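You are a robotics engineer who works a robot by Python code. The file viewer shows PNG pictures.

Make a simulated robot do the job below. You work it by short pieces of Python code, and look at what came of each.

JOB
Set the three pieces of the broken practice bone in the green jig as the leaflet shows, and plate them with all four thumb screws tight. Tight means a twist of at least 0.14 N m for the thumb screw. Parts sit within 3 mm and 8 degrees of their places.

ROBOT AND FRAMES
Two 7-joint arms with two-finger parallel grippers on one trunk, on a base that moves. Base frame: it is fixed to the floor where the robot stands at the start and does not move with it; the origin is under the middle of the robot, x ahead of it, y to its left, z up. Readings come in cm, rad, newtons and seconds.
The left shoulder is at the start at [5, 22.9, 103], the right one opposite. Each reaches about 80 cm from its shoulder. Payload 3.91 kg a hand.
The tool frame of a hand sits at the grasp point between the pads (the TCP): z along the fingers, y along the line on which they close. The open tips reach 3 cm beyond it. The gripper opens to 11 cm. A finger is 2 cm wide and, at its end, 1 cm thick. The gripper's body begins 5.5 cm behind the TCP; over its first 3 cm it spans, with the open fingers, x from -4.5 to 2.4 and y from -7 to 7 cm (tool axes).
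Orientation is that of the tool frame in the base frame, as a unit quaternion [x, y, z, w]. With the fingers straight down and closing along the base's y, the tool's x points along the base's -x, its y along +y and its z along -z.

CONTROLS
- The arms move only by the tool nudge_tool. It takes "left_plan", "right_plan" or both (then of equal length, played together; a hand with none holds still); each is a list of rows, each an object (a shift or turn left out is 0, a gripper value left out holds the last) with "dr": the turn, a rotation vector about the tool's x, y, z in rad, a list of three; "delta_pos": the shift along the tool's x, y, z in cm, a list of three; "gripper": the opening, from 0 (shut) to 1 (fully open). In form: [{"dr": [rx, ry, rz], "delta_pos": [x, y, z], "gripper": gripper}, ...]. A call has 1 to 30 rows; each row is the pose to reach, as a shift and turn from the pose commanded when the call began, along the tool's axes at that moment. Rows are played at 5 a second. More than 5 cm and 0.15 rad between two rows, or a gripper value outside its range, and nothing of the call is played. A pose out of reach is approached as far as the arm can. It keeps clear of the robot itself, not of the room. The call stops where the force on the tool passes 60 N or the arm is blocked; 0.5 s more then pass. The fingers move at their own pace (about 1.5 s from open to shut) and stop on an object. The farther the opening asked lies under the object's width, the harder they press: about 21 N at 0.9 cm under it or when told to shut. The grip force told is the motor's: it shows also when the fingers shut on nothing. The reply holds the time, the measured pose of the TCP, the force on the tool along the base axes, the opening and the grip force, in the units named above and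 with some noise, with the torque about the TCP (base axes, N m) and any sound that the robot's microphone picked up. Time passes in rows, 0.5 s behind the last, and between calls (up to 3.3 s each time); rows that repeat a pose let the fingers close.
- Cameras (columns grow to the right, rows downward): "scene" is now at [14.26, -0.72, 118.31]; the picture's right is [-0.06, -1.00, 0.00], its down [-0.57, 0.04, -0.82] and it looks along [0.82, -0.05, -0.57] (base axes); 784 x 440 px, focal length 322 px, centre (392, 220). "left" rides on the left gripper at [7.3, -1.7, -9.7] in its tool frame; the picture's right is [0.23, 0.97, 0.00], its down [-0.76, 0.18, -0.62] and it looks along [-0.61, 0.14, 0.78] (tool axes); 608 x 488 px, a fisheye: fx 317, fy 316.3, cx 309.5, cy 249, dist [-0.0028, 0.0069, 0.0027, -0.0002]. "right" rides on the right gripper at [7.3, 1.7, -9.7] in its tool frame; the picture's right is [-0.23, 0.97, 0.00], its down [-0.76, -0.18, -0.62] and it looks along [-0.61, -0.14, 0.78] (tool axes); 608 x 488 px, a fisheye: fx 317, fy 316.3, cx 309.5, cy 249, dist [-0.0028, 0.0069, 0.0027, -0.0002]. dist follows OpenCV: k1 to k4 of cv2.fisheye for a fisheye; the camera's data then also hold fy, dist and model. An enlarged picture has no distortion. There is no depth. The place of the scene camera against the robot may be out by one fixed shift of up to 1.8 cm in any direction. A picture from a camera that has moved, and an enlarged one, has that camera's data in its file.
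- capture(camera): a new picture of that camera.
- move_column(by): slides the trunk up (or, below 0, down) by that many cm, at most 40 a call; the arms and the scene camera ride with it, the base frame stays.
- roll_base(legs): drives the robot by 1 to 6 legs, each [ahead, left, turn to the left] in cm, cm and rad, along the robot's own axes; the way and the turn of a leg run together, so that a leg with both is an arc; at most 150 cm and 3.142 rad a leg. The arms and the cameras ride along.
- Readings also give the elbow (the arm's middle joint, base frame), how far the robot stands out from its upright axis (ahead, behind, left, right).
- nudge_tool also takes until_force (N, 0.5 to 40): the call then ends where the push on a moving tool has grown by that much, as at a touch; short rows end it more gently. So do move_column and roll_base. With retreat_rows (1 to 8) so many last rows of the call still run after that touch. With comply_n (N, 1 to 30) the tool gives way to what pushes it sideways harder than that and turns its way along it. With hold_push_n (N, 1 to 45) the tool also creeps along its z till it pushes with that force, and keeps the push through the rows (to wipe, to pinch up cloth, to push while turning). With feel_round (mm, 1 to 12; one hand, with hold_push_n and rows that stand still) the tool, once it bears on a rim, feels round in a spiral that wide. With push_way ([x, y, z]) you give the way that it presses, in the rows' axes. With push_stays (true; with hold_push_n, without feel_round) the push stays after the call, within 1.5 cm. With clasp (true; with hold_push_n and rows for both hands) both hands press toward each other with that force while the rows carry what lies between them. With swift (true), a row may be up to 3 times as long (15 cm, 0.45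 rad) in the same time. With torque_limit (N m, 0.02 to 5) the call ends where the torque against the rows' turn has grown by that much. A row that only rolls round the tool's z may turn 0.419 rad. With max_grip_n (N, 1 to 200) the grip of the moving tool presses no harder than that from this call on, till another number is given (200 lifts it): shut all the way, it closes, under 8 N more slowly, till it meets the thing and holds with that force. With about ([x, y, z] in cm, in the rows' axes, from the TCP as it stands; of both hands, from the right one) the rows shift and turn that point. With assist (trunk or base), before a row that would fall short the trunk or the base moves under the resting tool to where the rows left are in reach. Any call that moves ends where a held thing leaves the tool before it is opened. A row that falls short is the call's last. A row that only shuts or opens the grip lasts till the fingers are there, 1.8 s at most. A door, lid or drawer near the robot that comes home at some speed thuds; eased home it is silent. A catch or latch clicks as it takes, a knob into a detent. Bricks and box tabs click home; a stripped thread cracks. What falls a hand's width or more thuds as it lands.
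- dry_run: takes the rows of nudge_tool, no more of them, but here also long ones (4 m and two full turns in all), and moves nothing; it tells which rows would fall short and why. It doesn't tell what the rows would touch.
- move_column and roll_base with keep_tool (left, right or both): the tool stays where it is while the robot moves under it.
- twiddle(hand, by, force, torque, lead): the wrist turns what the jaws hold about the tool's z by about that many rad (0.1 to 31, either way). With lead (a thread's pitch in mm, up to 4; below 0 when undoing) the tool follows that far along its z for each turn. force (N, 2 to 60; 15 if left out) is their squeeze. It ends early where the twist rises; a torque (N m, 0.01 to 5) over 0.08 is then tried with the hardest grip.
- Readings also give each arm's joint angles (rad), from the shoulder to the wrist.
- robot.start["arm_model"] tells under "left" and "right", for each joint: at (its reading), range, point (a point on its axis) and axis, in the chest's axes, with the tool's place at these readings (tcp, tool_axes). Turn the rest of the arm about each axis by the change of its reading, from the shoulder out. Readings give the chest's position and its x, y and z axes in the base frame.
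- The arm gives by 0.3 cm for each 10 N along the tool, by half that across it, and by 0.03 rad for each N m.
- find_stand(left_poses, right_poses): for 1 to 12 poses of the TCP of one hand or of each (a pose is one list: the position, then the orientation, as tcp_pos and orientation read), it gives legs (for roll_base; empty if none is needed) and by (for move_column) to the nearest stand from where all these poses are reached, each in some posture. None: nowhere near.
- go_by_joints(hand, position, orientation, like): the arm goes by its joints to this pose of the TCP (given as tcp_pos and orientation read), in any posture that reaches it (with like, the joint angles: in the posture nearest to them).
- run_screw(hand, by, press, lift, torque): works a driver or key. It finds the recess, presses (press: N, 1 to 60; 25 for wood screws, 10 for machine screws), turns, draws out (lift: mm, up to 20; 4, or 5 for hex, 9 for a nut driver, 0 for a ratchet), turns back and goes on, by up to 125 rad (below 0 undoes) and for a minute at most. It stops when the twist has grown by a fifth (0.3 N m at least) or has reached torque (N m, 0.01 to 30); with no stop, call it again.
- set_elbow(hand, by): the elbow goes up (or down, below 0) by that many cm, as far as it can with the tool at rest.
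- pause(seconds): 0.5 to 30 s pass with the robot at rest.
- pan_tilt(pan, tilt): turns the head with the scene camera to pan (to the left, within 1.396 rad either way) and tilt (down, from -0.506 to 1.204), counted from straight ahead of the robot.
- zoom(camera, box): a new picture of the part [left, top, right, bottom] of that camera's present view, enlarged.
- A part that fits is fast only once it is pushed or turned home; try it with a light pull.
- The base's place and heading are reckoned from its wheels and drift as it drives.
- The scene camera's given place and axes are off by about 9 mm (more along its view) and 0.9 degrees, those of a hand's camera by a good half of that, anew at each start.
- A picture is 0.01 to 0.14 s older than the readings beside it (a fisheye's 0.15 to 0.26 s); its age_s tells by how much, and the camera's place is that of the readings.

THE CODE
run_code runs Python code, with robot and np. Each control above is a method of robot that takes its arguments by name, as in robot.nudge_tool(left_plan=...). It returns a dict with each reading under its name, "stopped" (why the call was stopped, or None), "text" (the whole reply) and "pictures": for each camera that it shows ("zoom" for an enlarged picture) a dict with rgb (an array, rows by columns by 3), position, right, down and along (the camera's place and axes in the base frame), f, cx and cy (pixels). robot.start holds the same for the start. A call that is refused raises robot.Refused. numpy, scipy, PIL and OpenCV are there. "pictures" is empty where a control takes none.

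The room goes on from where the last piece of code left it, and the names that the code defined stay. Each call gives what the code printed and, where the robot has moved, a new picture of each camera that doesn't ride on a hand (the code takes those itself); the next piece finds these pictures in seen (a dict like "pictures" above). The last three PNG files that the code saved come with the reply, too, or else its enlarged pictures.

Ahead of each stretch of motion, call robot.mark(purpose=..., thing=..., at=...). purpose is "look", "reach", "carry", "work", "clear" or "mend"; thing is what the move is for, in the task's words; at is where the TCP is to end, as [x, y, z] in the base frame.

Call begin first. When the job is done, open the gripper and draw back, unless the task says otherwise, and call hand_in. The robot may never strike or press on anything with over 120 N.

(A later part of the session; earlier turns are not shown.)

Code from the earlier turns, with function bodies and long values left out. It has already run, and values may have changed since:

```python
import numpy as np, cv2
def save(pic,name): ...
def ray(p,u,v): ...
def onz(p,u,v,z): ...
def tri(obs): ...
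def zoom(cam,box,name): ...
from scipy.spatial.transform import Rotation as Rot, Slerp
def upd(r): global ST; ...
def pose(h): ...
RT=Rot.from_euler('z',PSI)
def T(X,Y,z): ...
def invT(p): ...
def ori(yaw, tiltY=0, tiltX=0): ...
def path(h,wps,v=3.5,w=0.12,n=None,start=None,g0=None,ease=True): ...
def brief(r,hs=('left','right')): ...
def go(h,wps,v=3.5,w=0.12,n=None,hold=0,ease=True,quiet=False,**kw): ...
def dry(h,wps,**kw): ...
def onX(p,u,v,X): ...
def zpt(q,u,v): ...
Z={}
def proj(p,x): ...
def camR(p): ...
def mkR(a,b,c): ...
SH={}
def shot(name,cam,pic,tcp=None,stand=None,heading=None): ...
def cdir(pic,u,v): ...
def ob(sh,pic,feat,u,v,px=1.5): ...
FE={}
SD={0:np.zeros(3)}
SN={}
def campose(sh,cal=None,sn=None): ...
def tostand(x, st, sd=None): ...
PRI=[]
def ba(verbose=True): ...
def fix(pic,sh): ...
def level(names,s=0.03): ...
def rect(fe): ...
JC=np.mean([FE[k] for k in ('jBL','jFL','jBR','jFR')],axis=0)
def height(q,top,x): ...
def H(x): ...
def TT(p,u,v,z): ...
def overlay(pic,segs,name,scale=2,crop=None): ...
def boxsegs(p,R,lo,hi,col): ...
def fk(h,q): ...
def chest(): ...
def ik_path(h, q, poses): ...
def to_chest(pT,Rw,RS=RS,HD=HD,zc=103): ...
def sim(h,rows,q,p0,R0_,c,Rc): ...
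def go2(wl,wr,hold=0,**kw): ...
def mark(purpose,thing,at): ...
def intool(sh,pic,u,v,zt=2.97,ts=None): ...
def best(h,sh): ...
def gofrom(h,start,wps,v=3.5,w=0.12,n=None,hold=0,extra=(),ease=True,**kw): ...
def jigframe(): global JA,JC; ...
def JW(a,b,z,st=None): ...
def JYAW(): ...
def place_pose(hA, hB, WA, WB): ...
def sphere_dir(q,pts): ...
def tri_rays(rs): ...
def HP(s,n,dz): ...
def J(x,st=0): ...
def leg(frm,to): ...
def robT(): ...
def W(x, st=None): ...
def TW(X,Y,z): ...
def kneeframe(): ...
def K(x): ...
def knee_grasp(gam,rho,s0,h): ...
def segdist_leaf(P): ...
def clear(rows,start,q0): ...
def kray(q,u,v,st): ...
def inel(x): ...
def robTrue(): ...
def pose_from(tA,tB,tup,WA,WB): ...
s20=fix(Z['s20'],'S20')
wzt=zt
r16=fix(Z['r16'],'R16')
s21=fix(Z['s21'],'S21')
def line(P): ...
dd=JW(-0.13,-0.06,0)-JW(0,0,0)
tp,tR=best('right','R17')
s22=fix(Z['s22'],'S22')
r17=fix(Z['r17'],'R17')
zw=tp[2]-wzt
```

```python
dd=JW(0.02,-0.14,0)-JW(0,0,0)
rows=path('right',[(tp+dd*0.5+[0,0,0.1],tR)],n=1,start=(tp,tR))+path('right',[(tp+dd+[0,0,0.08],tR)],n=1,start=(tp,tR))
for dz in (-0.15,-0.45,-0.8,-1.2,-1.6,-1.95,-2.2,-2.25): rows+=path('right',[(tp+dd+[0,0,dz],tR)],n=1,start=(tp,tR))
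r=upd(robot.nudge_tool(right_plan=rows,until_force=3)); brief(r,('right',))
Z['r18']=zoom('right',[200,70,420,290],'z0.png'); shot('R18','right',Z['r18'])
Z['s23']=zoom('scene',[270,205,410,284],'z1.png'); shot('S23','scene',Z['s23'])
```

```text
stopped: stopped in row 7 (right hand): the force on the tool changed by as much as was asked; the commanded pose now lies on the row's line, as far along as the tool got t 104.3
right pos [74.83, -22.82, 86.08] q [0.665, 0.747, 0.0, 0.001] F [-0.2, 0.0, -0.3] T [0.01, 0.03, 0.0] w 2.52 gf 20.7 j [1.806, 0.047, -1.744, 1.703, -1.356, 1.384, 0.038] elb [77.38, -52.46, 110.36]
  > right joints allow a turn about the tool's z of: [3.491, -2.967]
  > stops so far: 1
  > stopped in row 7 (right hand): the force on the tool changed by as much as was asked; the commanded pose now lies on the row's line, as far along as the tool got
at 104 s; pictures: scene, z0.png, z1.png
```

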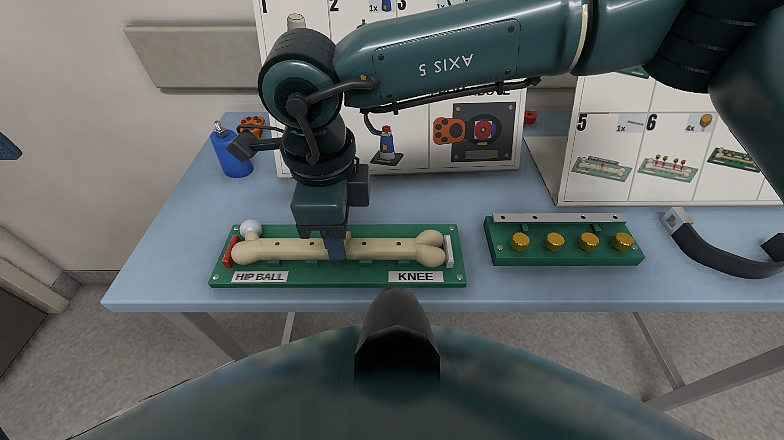

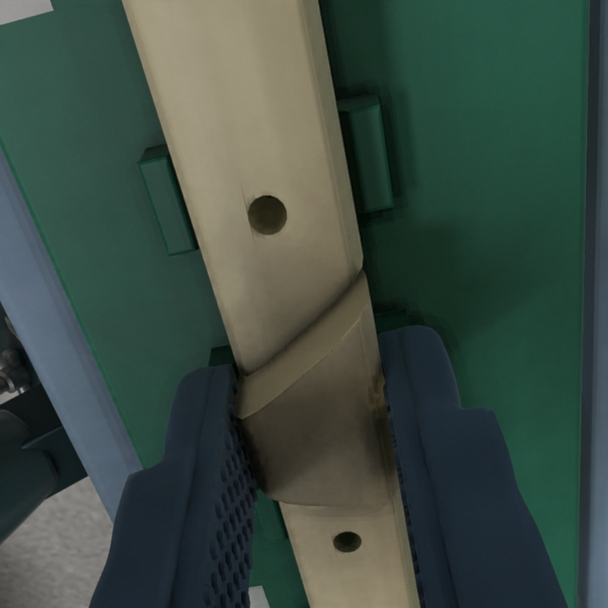

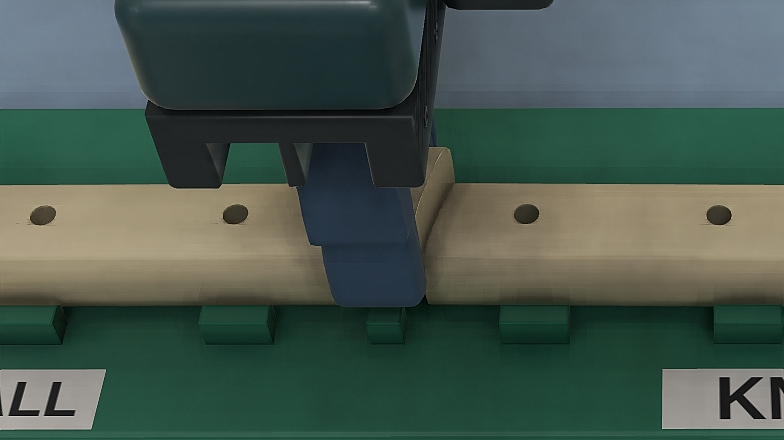

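```python
ob('R18',Z['r18'],'h3',347.5,541.5,1.5); ba(False)
tp,tR=best('right','R18'); print(J(tp,3))
dd=JW(-0.07,0,0)-JW(0,0,0); rows=[]
for dz in (0.0,-0.25,-0.5,-0.75,-1.0,-1.15,-1.15): rows+=path('right',[(tp+dd+[0,0,dz],tR)],n=1,start=(tp,tR))
r=upd(robot.nudge_tool(right_plan=rows,until_force=5)); brief(r,('right',))
Z['r19']=zoom('right',[200,70,420,290],'z0.png'); shot('R19','right',Z['r19'])
Z['s24']=zoom('scene',[270,205,410,284],'z1.png'); shot('S24','scene',Z['s24'])
```

```text
[-0.53 -0.13 86.13]
stopped: stopped in row 4 (right hand): the force on the tool changed by as much as was asked; the commanded pose now lies on the row's line, as far along as the tool got t 105.6
right pos [74.72, -22.88, 86.02] q [0.665, 0.747, 0.001, 0.002] F [0.1, -0.6, 1.1] T [-0.01, 0.0, -0.02] w 2.52 gf 21.1 j [1.806, 0.047, -1.742, 1.705, -1.358, 1.386, 0.04] elb [77.38, -52.46, 110.36]
  > right joints allow a turn about the tool's z of: [3.491, -2.967]
  > stops so far: 1
  > stopped in row 4 (right hand): the force on the tool changed by as much as was asked; the commanded pose now lies on the row's line, as far along as the tool got
at 106 s; pictures: scene, z0.png, z1.png
```

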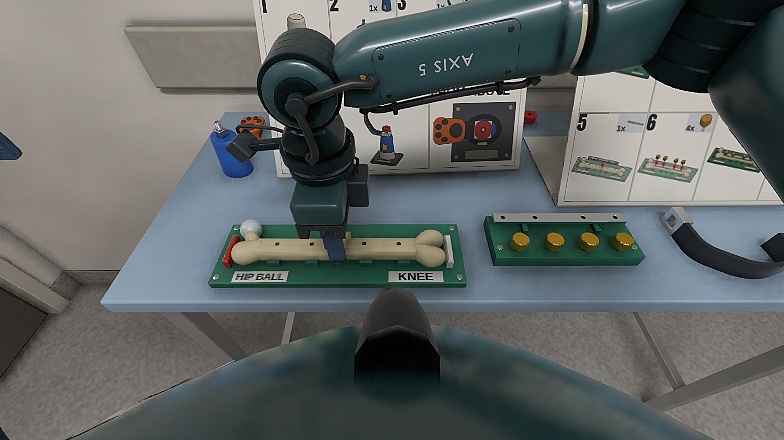

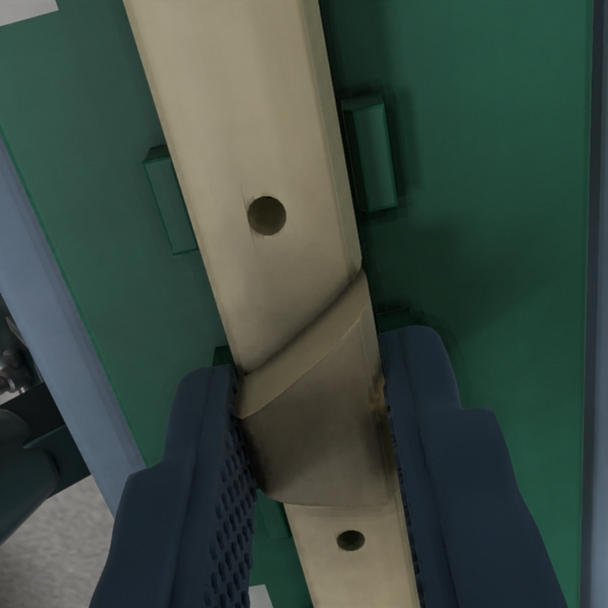

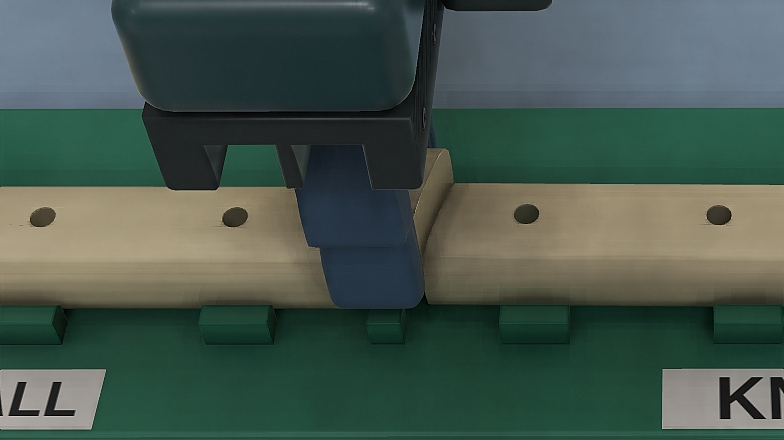

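```python
mark('clear','wedge piece in the gap',pose('right')[0])
r=upd(robot.nudge_tool(right_plan=[{'gripper':0.28},{'gripper':0.28}])); brief(r,('right',))
Z['r20']=zoom('right',[200,70,420,290],'z0.png'); shot('R20','right',Z['r20'])
Z['s25']=zoom('scene',[270,205,410,284],'z1.png'); shot('S25','scene',Z['s25'])
```

```text
stopped: None t 106.3
right pos [74.7, -22.82, 86.05] q [0.665, 0.747, 0.001, 0.002] F [-0.3, 0.2, 0.6] T [0.01, 0.0, 0.0] w 3.1 gf 0.1 j [1.806, 0.044, -1.742, 1.702, -1.356, 1.386, 0.042] elb [77.34, -52.2, 110.33]
  > right joints allow a turn about the tool's z of: [3.491, -2.967]
  > stops so far: 1
at 106 s; pictures: scene, z0.png, z1.png
```

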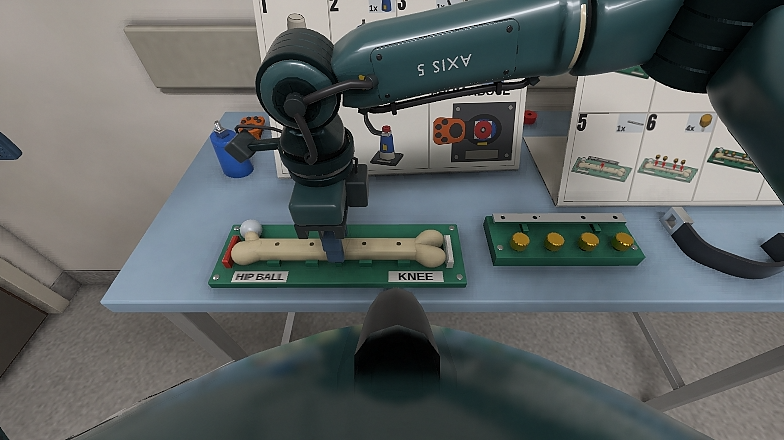

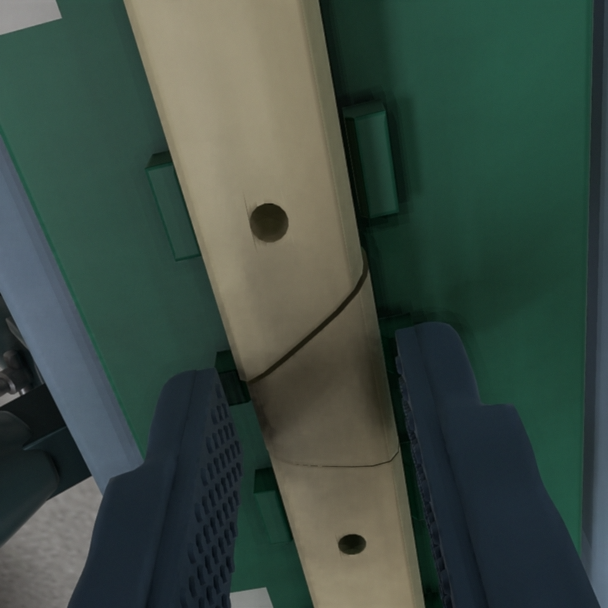

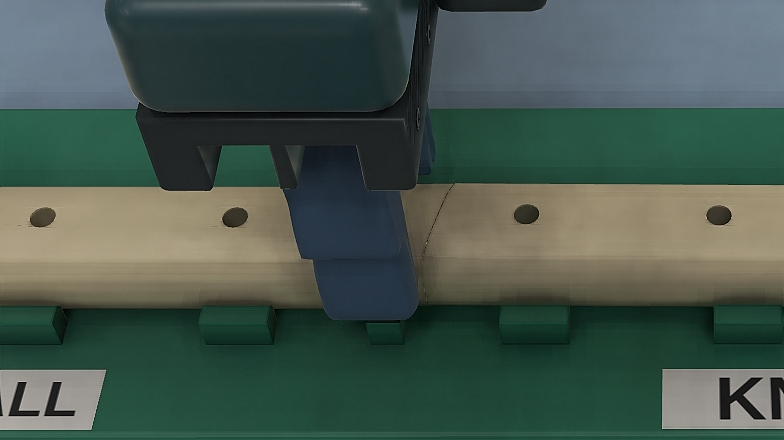

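```python
sc=fix(Z['s16_c'],'S16'); zp=np.mean([FE[k][2] for k in('pl1','pl2','pl3','pl4')])
print([J(onz(sc,u,v,zp),3) for u,v in [(56,113),(61,151),(654,112),(673,150)]], 'bottom',height(sc,(360,161.5),onz(sc,360,151,zp)),'tray',height(sc,(400,355),onz(sc,400,316,82.05)))
PC=np.mean([FE[k] for k in('pl1','pl2','pl3','pl4')],axis=0); d=FE['pl1']-FE['pl4']; pyaw=np.arctan2(d[1],d[0])+SD[3][2]-np.pi; print(J(PC),pyaw,JYAW()-np.pi/2)
pg=tostand(PC,3); pg[2]=zp-0.6+2.97
tp,tR=best('right','R20')
mark('reach','bone plate on its tray',pg)
wps=[(tp+[0,0,3.2],tR,0.3),((tp+pg)/2+[0,0,6],ori(pyaw),0.3),(pg+[0,0,3.3],ori(pyaw),0.29)]
r=gofrom('right',(tp,tR),wps,v=3.0,hold=1)
R21=robot.capture(camera='right')['pictures']['right']; shot('R21','right',R21)
Z['r21']=zoom('right',[150,0,470,330],'z0.png')
Z['s26']=zoom('scene',[260,205,420,295],'z1.png'); shot('S26','scene',Z['s26'])
Z['s26b']=zoom('scene',[480,180,660,281],'z2.png')
```

```text
[array([  5.18, -21.33,  83.28]), array([  3.62, -21.16,  83.28]), array([  5.16, -39.79,  83.28]), array([  3.6 , -39.62,  83.28])] bottom 82.91 tray 80.71
[  4.37 -30.5   83.28] -1.4532160117085102 -1.453480858474783
stopped: None t 109.7
right pos [83.31, -52.64, 88.85] q [0.664, 0.748, 0.0, -0.002] F [-0.8, -0.3, -0.6] T [-0.01, 0.02, 0.03] w 3.21 gf 0.1 j [1.854, 0.976, -1.759, 1.995, -1.405, 1.552, -0.576] elb [68.28, -78.69, 108.37]
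  > right joints allow a turn about the tool's z of: [3.491, -2.443]
  > stops so far: 1
at 110 s; pictures: scene, z0.png, z1.png, z2.png
```

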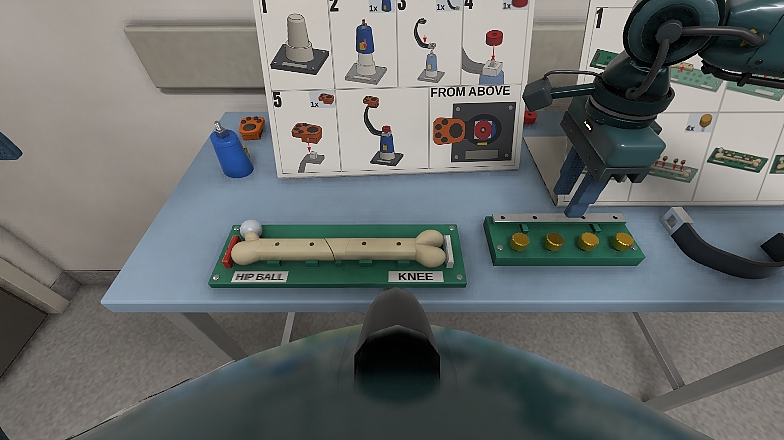

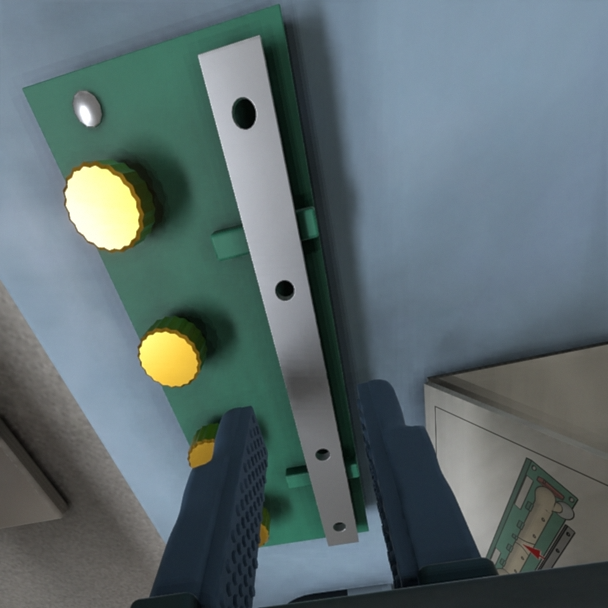

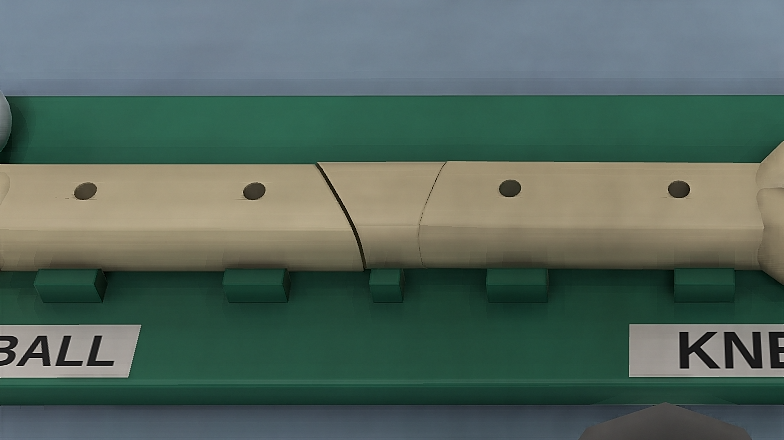

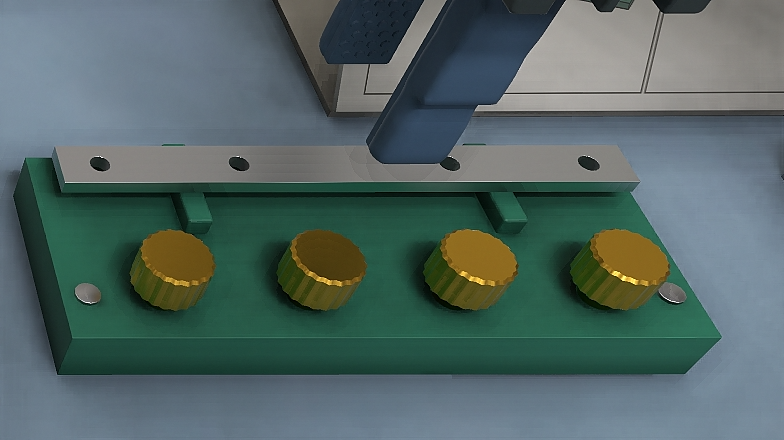

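```python
for f,u,v in [('pl1',244,113),('pl2',285,290),('pl3',322.5,454),('pl4',339,527),('tL',88,108),('sc1',103,207.5),('sc2',169,358)]: ob('R21',Z['r21'],f,u,v,1)
for f,u,v in [('pl1',99.5,163.5),('pl2',239,163.5),('pl4',588.5,163),('tL',88,293)]: ob('S26',Z['s26b'],f,u,v,1)
for f,u,v in [('g1',85.5,191),('g2',254.5,191),('g3',510,188.5),('g4',679,189.5)]: ob('S26',Z['s26'],f,u,v,0.7)
ob('R20',Z['r20'],'g2',269.5,222.5,1); ob('R20',Z['r20'],'g3',351.5,544,1)
for f,u,v in [('g1',42.5,217),('g2',235,217),('g3',526.5,214),('g4',719,215)]: ob('S25',Z['s25'],f,u,v,0.7)
PRI.append(level(['g1','g2','g3','g4'],0.02))
ba(False); jigframe(); print([(k,J(FE[k])) for k in ('g1','g2','g3','g4','pl1','pl2','pl3','pl4','sc1','sc2')])
tp,tR=best('right','R21'); print(J(tp,3),SN['R21'].round(3))
PC=np.mean([FE[k] for k in('pl1','pl2','pl3','pl4')],axis=0); zp=PC[2]; pg=tostand(PC,3); pg[2]=zp-0.58+2.97
r=gofrom('right',(tp,tR),[(pg,ori(pyaw),0.27)],v=1.1,extra=[0.0,0.0])
Z['r22']=zoom('right',[150,0,470,330],'z0.png'); shot('R22','right',Z['r22'])
Z['s27']=zoom('scene',[480,180,660,281],'z2.png'); shot('S27','scene',Z['s27'])
```

```text
[('g1', array([-0.59,  7.97, 83.74])), ('g2', array([-0.6 ,  3.45, 83.74])), ('g3', array([-0.54, -3.35, 83.74])), ('g4', array([-0.57, -7.86, 83.74])), ('pl1', array([  4.38, -22.61,  83.28])), ('pl2', array([  4.38, -27.11,  83.28])), ('pl3', array([  4.38, -33.89,  83.28])), ('pl4', array([  4.38, -38.38,  83.28])), ('sc1', array([ 2.000e-02, -2.375e+01,  8.405e+01])), ('sc2', array([ 2.000e-02, -2.824e+01,  8.405e+01]))]
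[  4.48 -30.62  88.9 ] [ 0.014  0.001 -0.031  0.    -0.     0.   ]
stopped: None t 111.8
right pos [83.2, -52.52, 85.67] q [0.664, 0.748, 0.002, 0.002] F [-0.4, -0.2, -1.0] T [-0.04, -0.03, -0.01] w 1.55 gf 20.7 j [1.789, 0.981, -1.787, 2.018, -1.48, 1.485, -0.559] elb [68.28, -78.46, 106.81]
  > right joints allow a turn about the tool's z of: [3.491, -2.443]
  > stops so far: 1
at 112 s; pictures: scene, z0.png, z2.png
```

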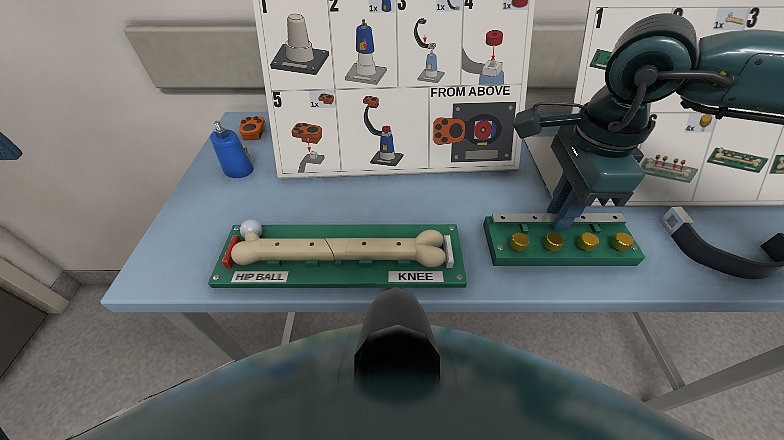

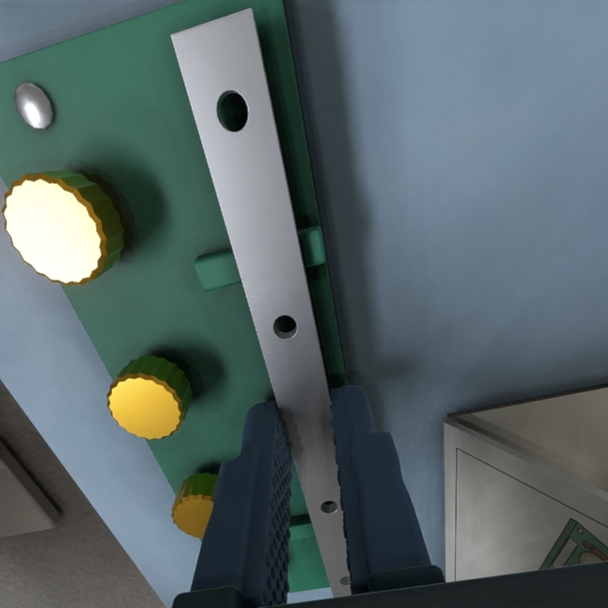

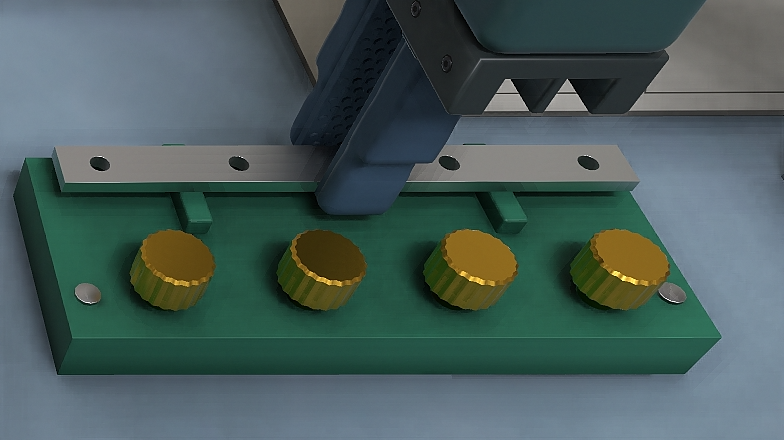

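```python
for f,u,v in [('tL',33.5,106),('sc2',143.5,406)]: ob('R22',Z['r22'],f,u,v,1.5)
ba(False)
tp,tR=best('right','R22'); zt=tp[2]-zp
PT=np.array([intool('R22',Z['r22'],u,v,zt) for u,v in [(232,111),(285,326.5),(329,507)]]); print(PT)
G=[tostand(FE[k],3) for k in('g1','g2','g3','g4')]
ptc=np.array([(PT[0,0]-7.9+PT[1,0]-3.4+PT[2,0]+3.4)/3,PT[:,1].mean(),zt]); print(ptc)
GC=np.mean(G,axis=0); d=G[0]-G[3]; gyaw=np.arctan2(d[1],d[0])-np.pi; ZB=83.7
Rp=ori(gyaw); pp=np.r_[GC[:2],ZB+0.4]-Rp.apply(ptc); print(J(pp,3),gyaw)
mark('carry','bone plate onto the bone',pp)
wps=[(tp+[0,0,2.8],tR),((tp+pp)/2+[0,0,4.2],Rp),(pp+JW(0,-0.5,2.6)-JW(0,0,0),Rp),(pp+[0,0,0.8],Rp)]
r=gofrom('right',(tp,tR),wps,v=2.4,hold=2)
Z['r23']=zoom('right',[150,0,470,330],'z0.png'); shot('R23','right',Z['r23'])
Z['s28']=zoom('scene',[255,200,420,293],'z1.png'); shot('S28','scene',Z['s28'])
```

```text
[[ 7.88 -0.01  2.49]
 [ 3.35 -0.    2.49]
 [-3.51 -0.01  2.49]]
[-0.06       -0.00666667  2.48534433]
[-0.57  0.11 86.59] -1.452366950008759
stopped: None t 115.9
right pos [74.84, -22.46, 87.31] q [0.665, 0.747, -0.002, 0.0] F [-0.5, 1.0, -1.6] T [-0.01, -0.03, 0.02] w 1.55 gf 20.6 j [1.801, 0.04, -1.703, 1.684, -1.349, 1.429, 0.033] elb [77.36, -52.22, 109.87]
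  > right joints allow a turn about the tool's z of: [3.491, -2.967]
  > stops so far: 1
at 116 s; pictures: scene, z0.png, z1.png
```

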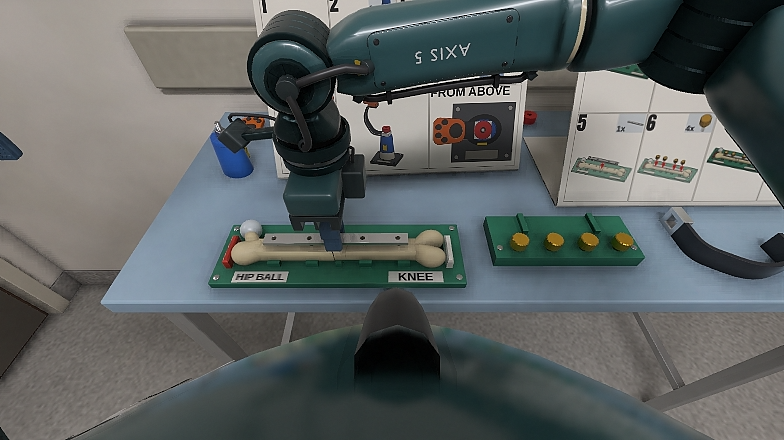

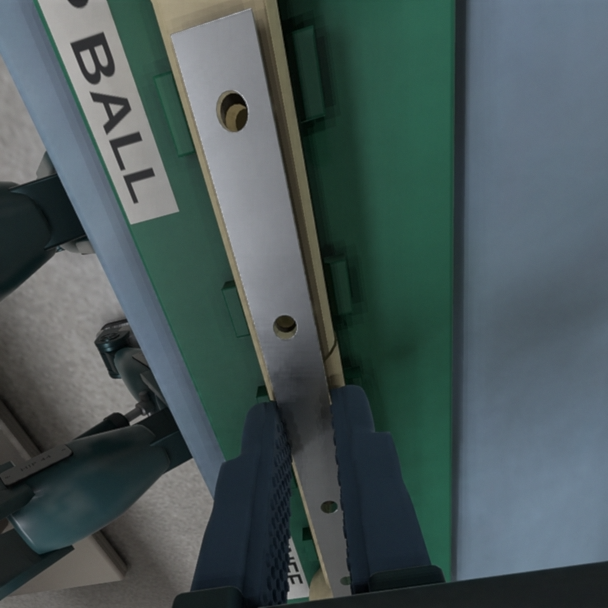

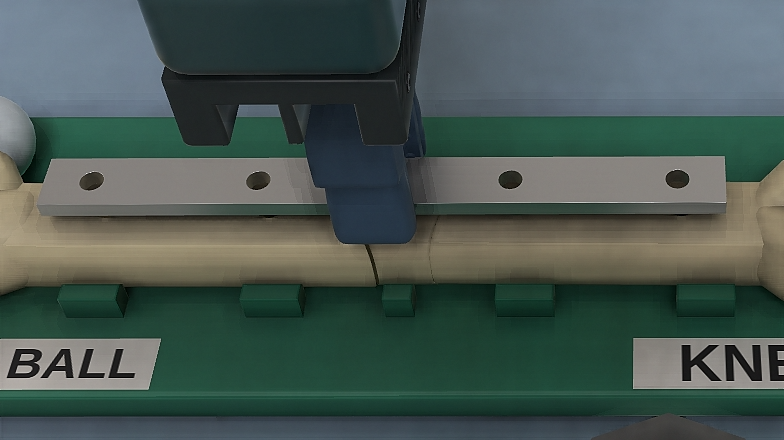

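```python
Z['r23b']=zoom('right',[250,25,310,85],'z0.png')
for f,u,v in [('q1',91.5,180.5),('q2',258,180.5),('q3',510.5,179.5),('q4',677.5,179)]: ob('S28',Z['s28'],f,u,v,0.7)
for f,u,v in [('q1',232,111),('q2',285,326.5),('q3',329,507)]: ob('R23',Z['r23'],f,u,v,0.8)
ob('S28',Z['s28'],'lab',161,338.5,1); ob('R23',Z['r23'],'lab',178.5,211.5,1); ob('S16',Z['s16_a'],'lab',480.5,330.5,1); ob('S26',Z['s26'],'lab',141.5,325,1); ob('R20',Z['r20'],'lab',61.5,18,1.5); ob('L8',Z['l8'],'lab',177.5,399,2.5)
PRI.append(level(['q1','q2','q3','q4'],0.04)); PRI.append(lambda fe:[(fe['lab'][2]-fe['jFL'][2]+0.07)/0.05])
ba(False); jigframe(); print([(k,J(FE[k])) for k in ('g1','g2','g3','g4','q1','q2','q3','q4','lab')]); tp,tR=best('right','R23'); print(J(tp,3),SN['R23'].round(3))
rb=fix(Z['r23b'],'R23'); print(proj(rb,tostand(FE['g1'],3)),proj(rb,tostand(FE['q1'],3)),rb['f'])
```

```text
[('g1', array([-0.56,  7.99, 83.7 ])), ('g2', array([-0.57,  3.46, 83.7 ])), ('g3', array([-0.5 , -3.35, 83.7 ])), ('g4', array([-0.54, -7.86, 83.7 ])), ('q1', array([-0.49,  8.11, 84.89])), ('q2', array([-0.49,  3.59, 84.88])), ('q3', array([-0.49, -3.25, 84.9 ])), ('q4', array([-0.47, -7.75, 84.89])), ('lab', array([-3.23,  6.5 , 81.32]))]
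[-0.48  0.24 87.35] [-0.044 -0.023 -0.006  0.     0.     0.   ]
[220.18005054  21.10145569] [193.32142366 -27.57266292] 2040.3
at 116 s; pictures: z0.png
```

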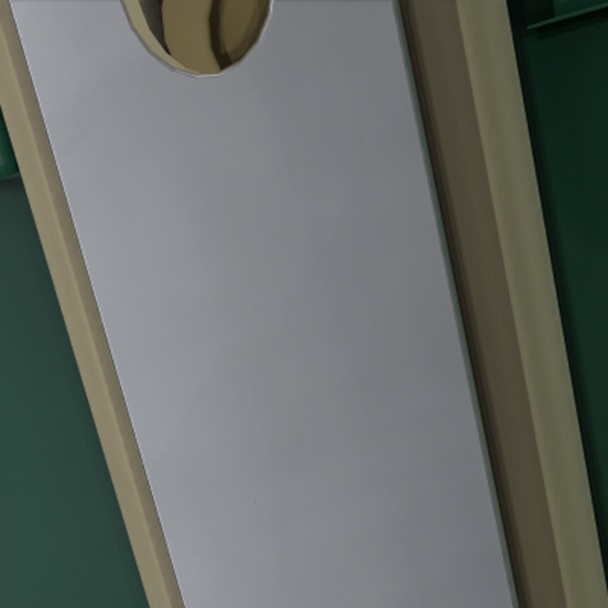

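```python
dd=JW(-0.06,-0.12,0)-JW(0,0,0); rows=[]
for dz in (-0.15,-0.35,-0.55,-0.7,-0.82,-0.9): rows+=path('right',[(tp+dd+[0,0,dz],tR)],n=1,start=(tp,tR))
r=upd(robot.nudge_tool(right_plan=rows,until_force=2.5)); brief(r,('right',))
Z['r24']=zoom('right',[150,0,470,330],'z0.png'); shot('R24','right',Z['r24'])
Z['r24b']=zoom('right',[250,0,310,50],'z2.png')
Z['s29']=zoom('scene',[255,200,420,293],'z1.png'); shot('S29','scene',Z['s29'])
```

```text
stopped: stopped in row 6 (right hand): the force on the tool changed by as much as was asked; the commanded pose now lies on the row's line, as far along as the tool got t 117.7
right pos [74.73, -22.65, 86.53] q [0.665, 0.747, -0.002, -0.001] F [-0.4, 0.1, 0.0] T [0.08, -0.01, 0.01] w 1.55 gf 20.8 j [1.791, 0.044, -1.712, 1.693, -1.361, 1.417, 0.038] elb [77.45, -52.4, 109.85]
  > right joints allow a turn about the tool's z of: [3.491, -2.967]
  > stops so far: 1
  > stopped in row 6 (right hand): the force on the tool changed by as much as was asked; the commanded pose now lies on the row's line, as far along as the tool got
at 118 s; pictures: scene, z0.png, z2.png, z1.png
```

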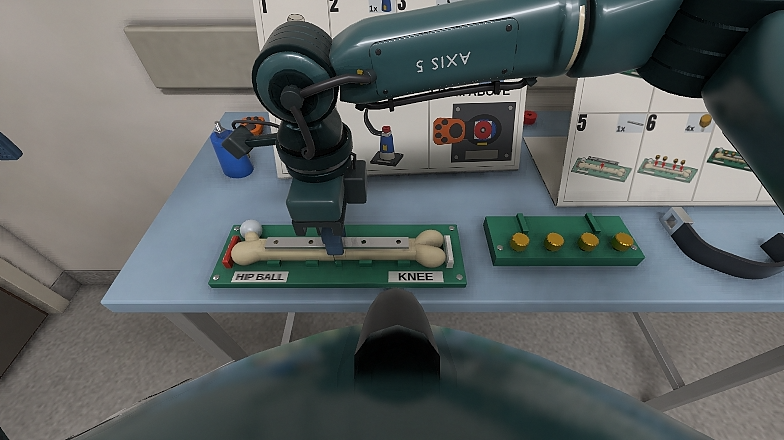

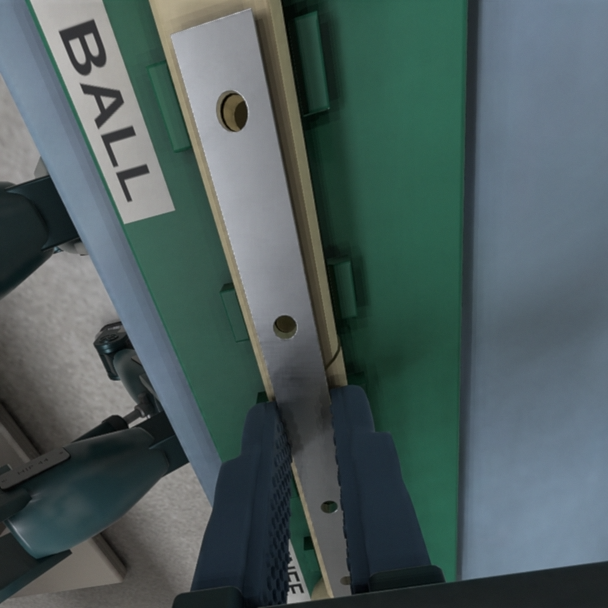

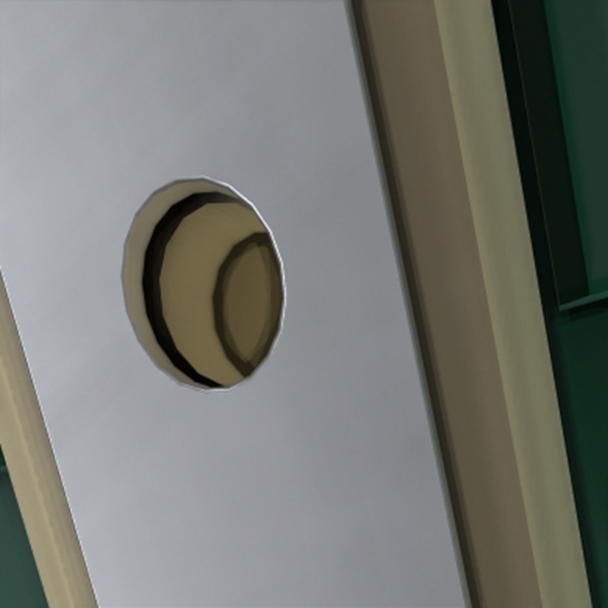

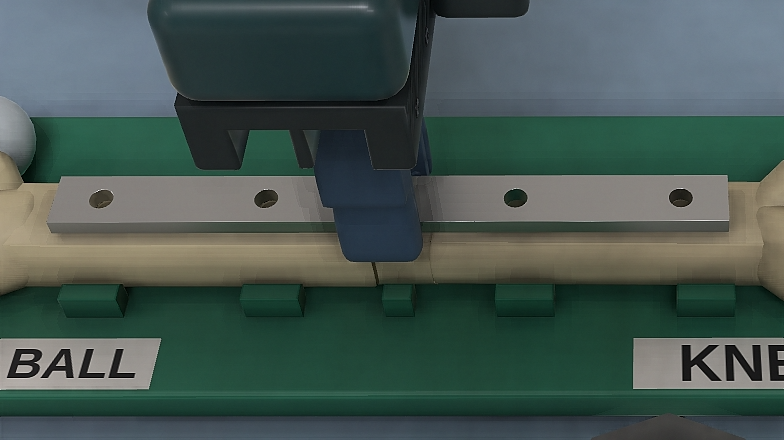

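```python
for f,u,v in [('u1',101,199),('u2',265.5,199),('u3',515.5,198),('u4',680.5,197.5),('lab',161,338.5)]: ob('S29',Z['s29'],f,u,v,0.7)
for f,u,v in [('u1',232,111),('u2',285,326.5),('u3',329,507),('lab',175,210.5)]: ob('R24',Z['r24'],f,u,v,0.8)
PRI.append(level(['u1','u2','u3','u4'],0.03))
ba(False); jigframe(); print([(k,J(FE[k])) for k in ('g1','g2','g3','g4','u1','u2','u3','u4')]); tp,tR=best('right','R24'); print(J(tp,3))
rb=fix(Z['r24b'],'R24'); zu=FE['u1'][2]
def circ(P):
    P=np.array(P)[:,:2]; A=np.c_[2*P,np.ones(len(P))]; s=np.linalg.lstsq(A,(P**2).sum(1),rcond=None)[0]; return s[:2].round(3),np.sqrt(s[2]+s[0]**2+s[1]**2).round(3)
def Jx(x,st=3):
    d=SD[st]; c=np.array([75,-30,0.]); x=Rot.from_euler('z',-d[2]).apply(np.array(x)-c-[d[0],d[1],0])+c
    d=Rot.from_euler('z',-JA).apply(np.array(x)-JC); return np.array([d[0],d[1],x[2]])
print('plate top rim',circ([Jx(onz(rb,u,v,zu)) for u,v in [(122,275),(135,215),(190,176),(255,210),(286,295),(265,365),(215,391),(150,355)]]))
print('plate low rim',circ([Jx(onz(rb,u,v,zu-0.4)) for u,v in [(143,280),(155,225),(185,197),(215,191),(155,335),(185,375)]]))
print('bone rim',circ([Jx(onz(rb,u,v,zu-0.42)) for u,v in [(160,285),(170,235),(195,208),(225,201),(172,335),(200,374),(228,386)]]))
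```

```text
[('g1', array([-0.56,  7.99, 83.71])), ('g2', array([-0.56,  3.46, 83.71])), ('g3', array([-0.5 , -3.35, 83.71])), ('g4', array([-0.53, -7.87, 83.71])), ('u1', array([-0.6 ,  8.  , 84.21])), ('u2', array([-0.59,  3.5 , 84.21])), ('u3', array([-0.58, -3.34, 84.21])), ('u4', array([-0.57, -7.84, 84.21]))]
[-0.58  0.12 86.63]
plate top rim (array([-0.6  ,  7.993]), np.float64(0.333))
plate low rim (array([-0.593,  7.989]), np.float64(0.318))
bone rim (array([-0.545,  7.97 ]), np.float64(0.3))
at 118 s; pictures: none, as the robot has not moved
```

```python
d0=[float(x) for x in tR.inv().apply(JW(0.045,-0.01,0.0)-JW(0,0,0))]
r=upd(robot.nudge_tool(right_plan=[{'delta_pos':d0},{'delta_pos':d0},{'delta_pos':d0,'gripper':0.22}])); brief(r,('right',))
Z['r25']=zoom('right',[150,0,470,330],'z0.png'); shot('R25','right',Z['r25'])
Z['r25b']=zoom('right',[250,0,310,50],'z2.png')
Z['s30']=zoom('scene',[255,200,420,293],'z1.png'); shot('S30','scene',Z['s30'])
```

```text
stopped: None t 118.5
right pos [74.81, -22.66, 86.56] q [0.665, 0.747, -0.002, -0.001] F [0.8, -0.4, 0.0] T [0.0, 0.01, -0.04] w 2.45 gf 0.1 j [1.791, 0.044, -1.712, 1.689, -1.361, 1.417, 0.035] elb [77.45, -52.4, 109.85]
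  > right joints allow a turn about the tool's z of: [3.491, -2.967]
  > stops so far: 1
at 119 s; pictures: scene, z0.png, z2.png, z1.png
```

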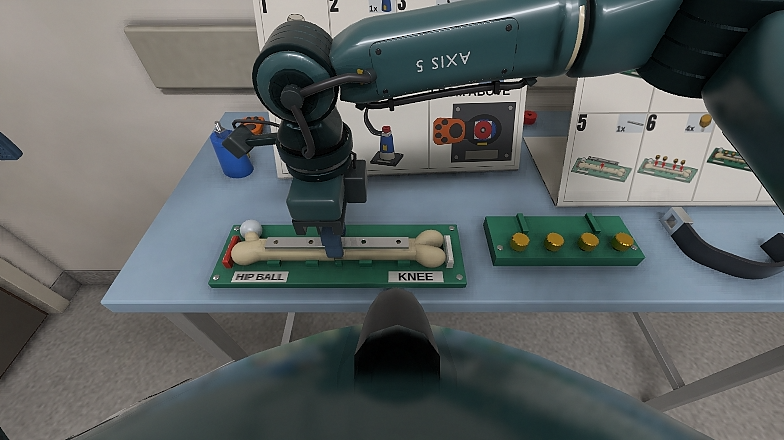

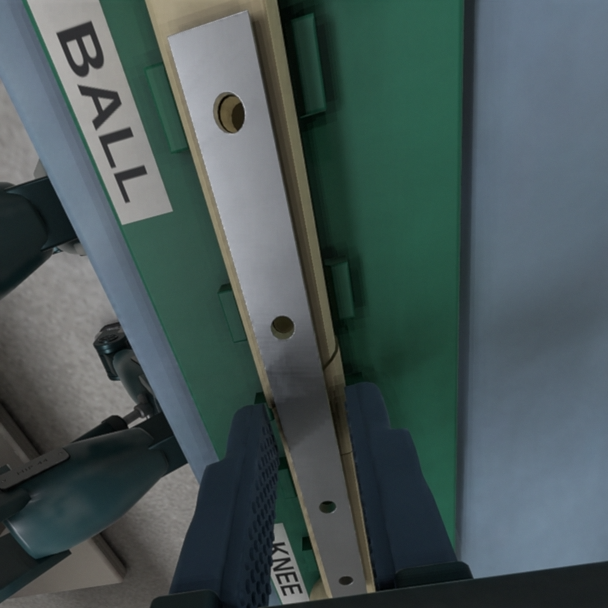

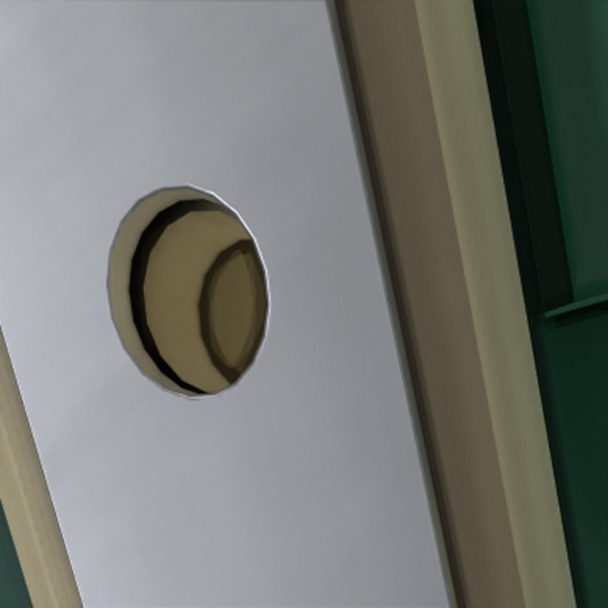

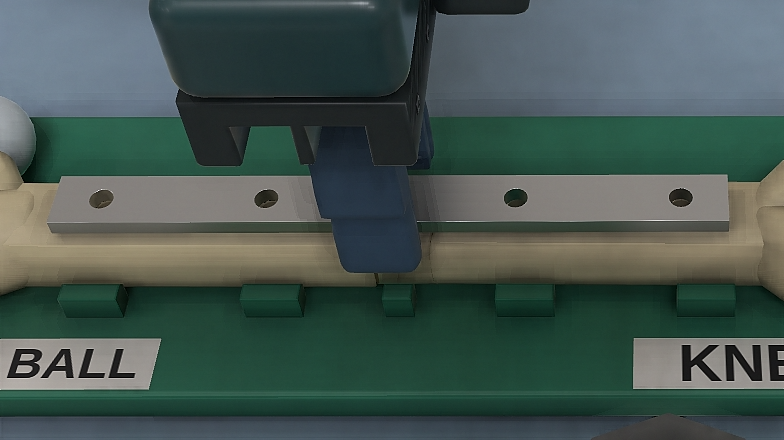

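```python
sb=fix(Z['s26b'],'S26'); x=tostand(FE['sc2'],3)
print('head r',[np.linalg.norm(onz(sb,u,v,FE['sc2'][2]-0.1)[:2]-x[:2]).round(2) for u,v in [(289,252),(367,262),(332,284)]])
front=x+RT.apply([-1.1,0,0]); print('head bottom',height(sb,(326,309),front))
tp,tR=best('right','R25'); R0y=ori(JYAW())
def scr(k): return tostand(FE[k],3)
pg=scr('sc1')+[0,0,1.75]
mark('reach','first thumb screw',pg)
wps=[(tp+[0,0,3.0],tR,0.25),((tp+pg)/2+[0,0,5],ori(JYAW()-np.pi/4),0.3),(pg+[0,0,3.0],R0y,0.3)]
r=gofrom('right',(tp,tR),wps,v=2.8,w=0.135,hold=1)
Z['r26']=zoom('right',[200,90,420,310],'z0.png'); shot('R26','right',Z['r26'])
Z['s31']=zoom('scene',[255,200,420,293],'z1.png'); shot('S31','scene',Z['s31'])
Z['s31b']=zoom('scene',[470,190,605,266],'z2.png')
```

```text
head r [np.float64(1.08), np.float64(1.15), np.float64(1.04)]
head bottom 82.84
stopped: None t 122.4
right pos [78.03, -46.2, 88.8] q [-0.058, 0.998, -0.002, 0.0] F [-0.4, 0.6, 0.2] T [0.01, 0.0, 0.01] w 3.23 gf 0.0 j [1.719, 0.843, -1.58, 2.152, -1.433, 1.606, -1.834] elb [71.45, -75.65, 106.51]
  > right joints allow a turn about the tool's z of: [4.887, -1.047]
  > stops so far: 1
at 122 s; pictures: scene, z0.png, z1.png, z2.png
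```

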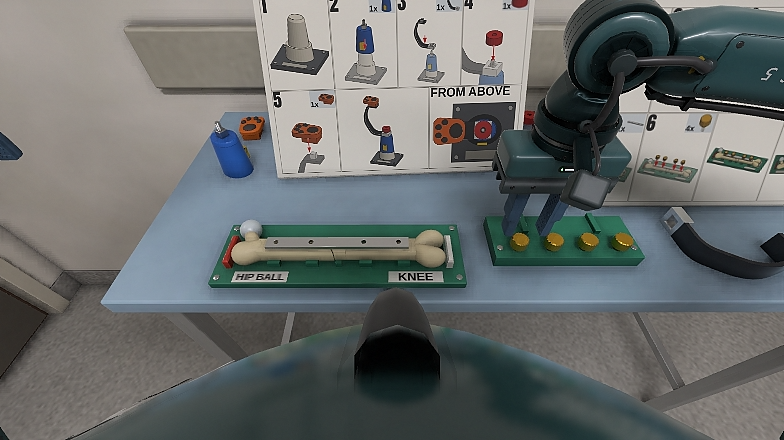

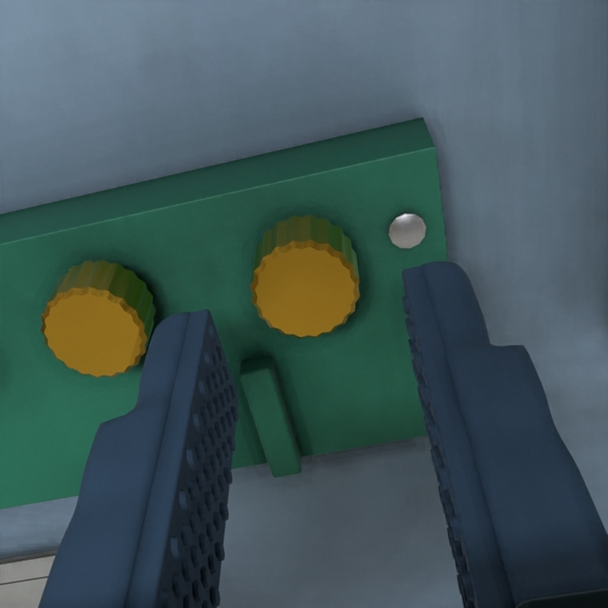

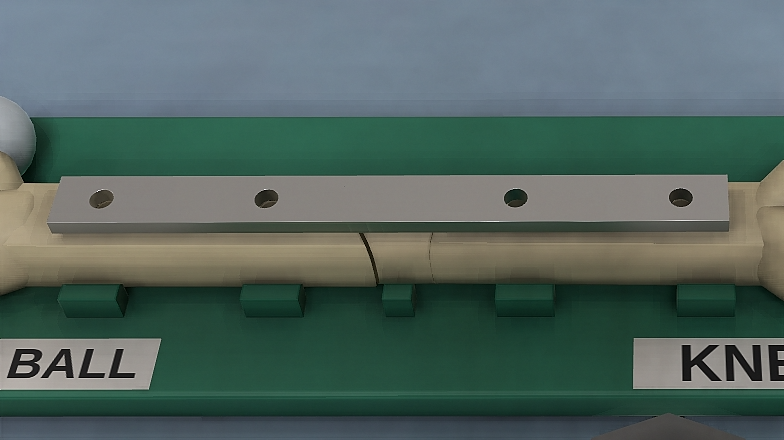

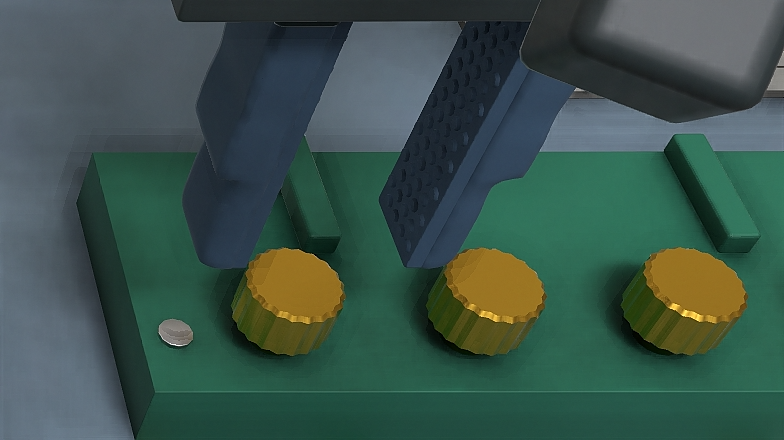

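```python
for f,u,v in [('tL',407.5,230.5),('sc1',306,291),('sc2',94,333.5)]: ob('R26',Z['r26'],f,u,v,1.2)
for sx,sy,u,v in [(1,-1,208.5,309),(1,1,401,269)]: ob('R26',Z['r26'],('pad','R26',sx,sy,3.25),u,v,1.5)
for f,u,v in [('tL',175.5,332.5),('sc1',296,283),('sc2',497,283),('sc3',698,282)]: ob('S31',Z['s31b'],f,u,v,1.2)
for sx,sy,u,v in [(1,-1,405,267),(-1,-1,378,200)]: ob('S31',Z['s31b'],('pad','R26',sx,sy,3.25),u,v,2)
for f,u,v in [('v1',101.5,198.5),('v2',266,198.5),('v3',515.5,197.5),('v4',680.5,197),('lab',161,338.5)]: ob('S31',Z['s31'],f,u,v,0.7)
for f,u,v in [('v1',229,113),('v2',282.5,327),('v3',327.5,507),('v4',346,580),('lab',172.5,211.5)]: ob('R25',Z['r25'],f,u,v,0.8)
PRI.append(level(['v1','v2','v3','v4'],0.03))
ba(False); jigframe(); print([(k,J(FE[k])) for k in ('g1','g2','g3','g4','v1','v2','v3','v4','sc1')])
tp,tR=best('right','R26'); print(J(tp,3),intool('R26',Z['r26'],306,291,tp[2]-FE['sc1'][2]),tR.apply([0,0,1]).round(4))
pg=scr('sc1')+[0,0,1.72]
r=gofrom('right',(tp,tR),[(pg,R0y,0.28)],v=1.0,extra=[0.0,0.0])
Z['r27']=zoom('right',[240,160,380,300],'z0.png'); shot('R27','right',Z['r27'])
Z['s32']=zoom('scene',[470,190,605,266],'z2.png'); shot('S32','scene',Z['s32'])
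```

```text
[('g1', array([-0.55,  7.99, 83.71])), ('g2', array([-0.56,  3.47, 83.71])), ('g3', array([-0.49, -3.35, 83.71])), ('g4', array([-0.52, -7.87, 83.71])), ('v1', array([-0.57,  8.01, 84.21])), ('v2', array([-0.57,  3.5 , 84.21])), ('v3', array([-0.55, -3.33, 84.22])), ('v4', array([-0.53, -7.82, 84.21])), ('sc1', array([  0.  , -23.76,  84.09]))]
[  0.   -23.6   88.83] [ 0.02 -0.15  4.74] [ 0.0011 -0.0031 -1.    ]
stopped: None t 124.2
right pos [78.13, -46.35, 85.6] q [-0.057, 0.998, 0.002, -0.001] F [-0.4, 0.4, 0.8] T [-0.03, -0.03, 0.0] w 2.04 gf 20.9 j [1.682, 0.853, -1.641, 2.161, -1.501, 1.538, -1.841] elb [71.38, -75.9, 105.26]
  > right joints allow a turn about the tool's z of: [4.887, -1.047]
  > stops so far: 1
at 124 s; pictures: scene, z0.png, z2.png
```

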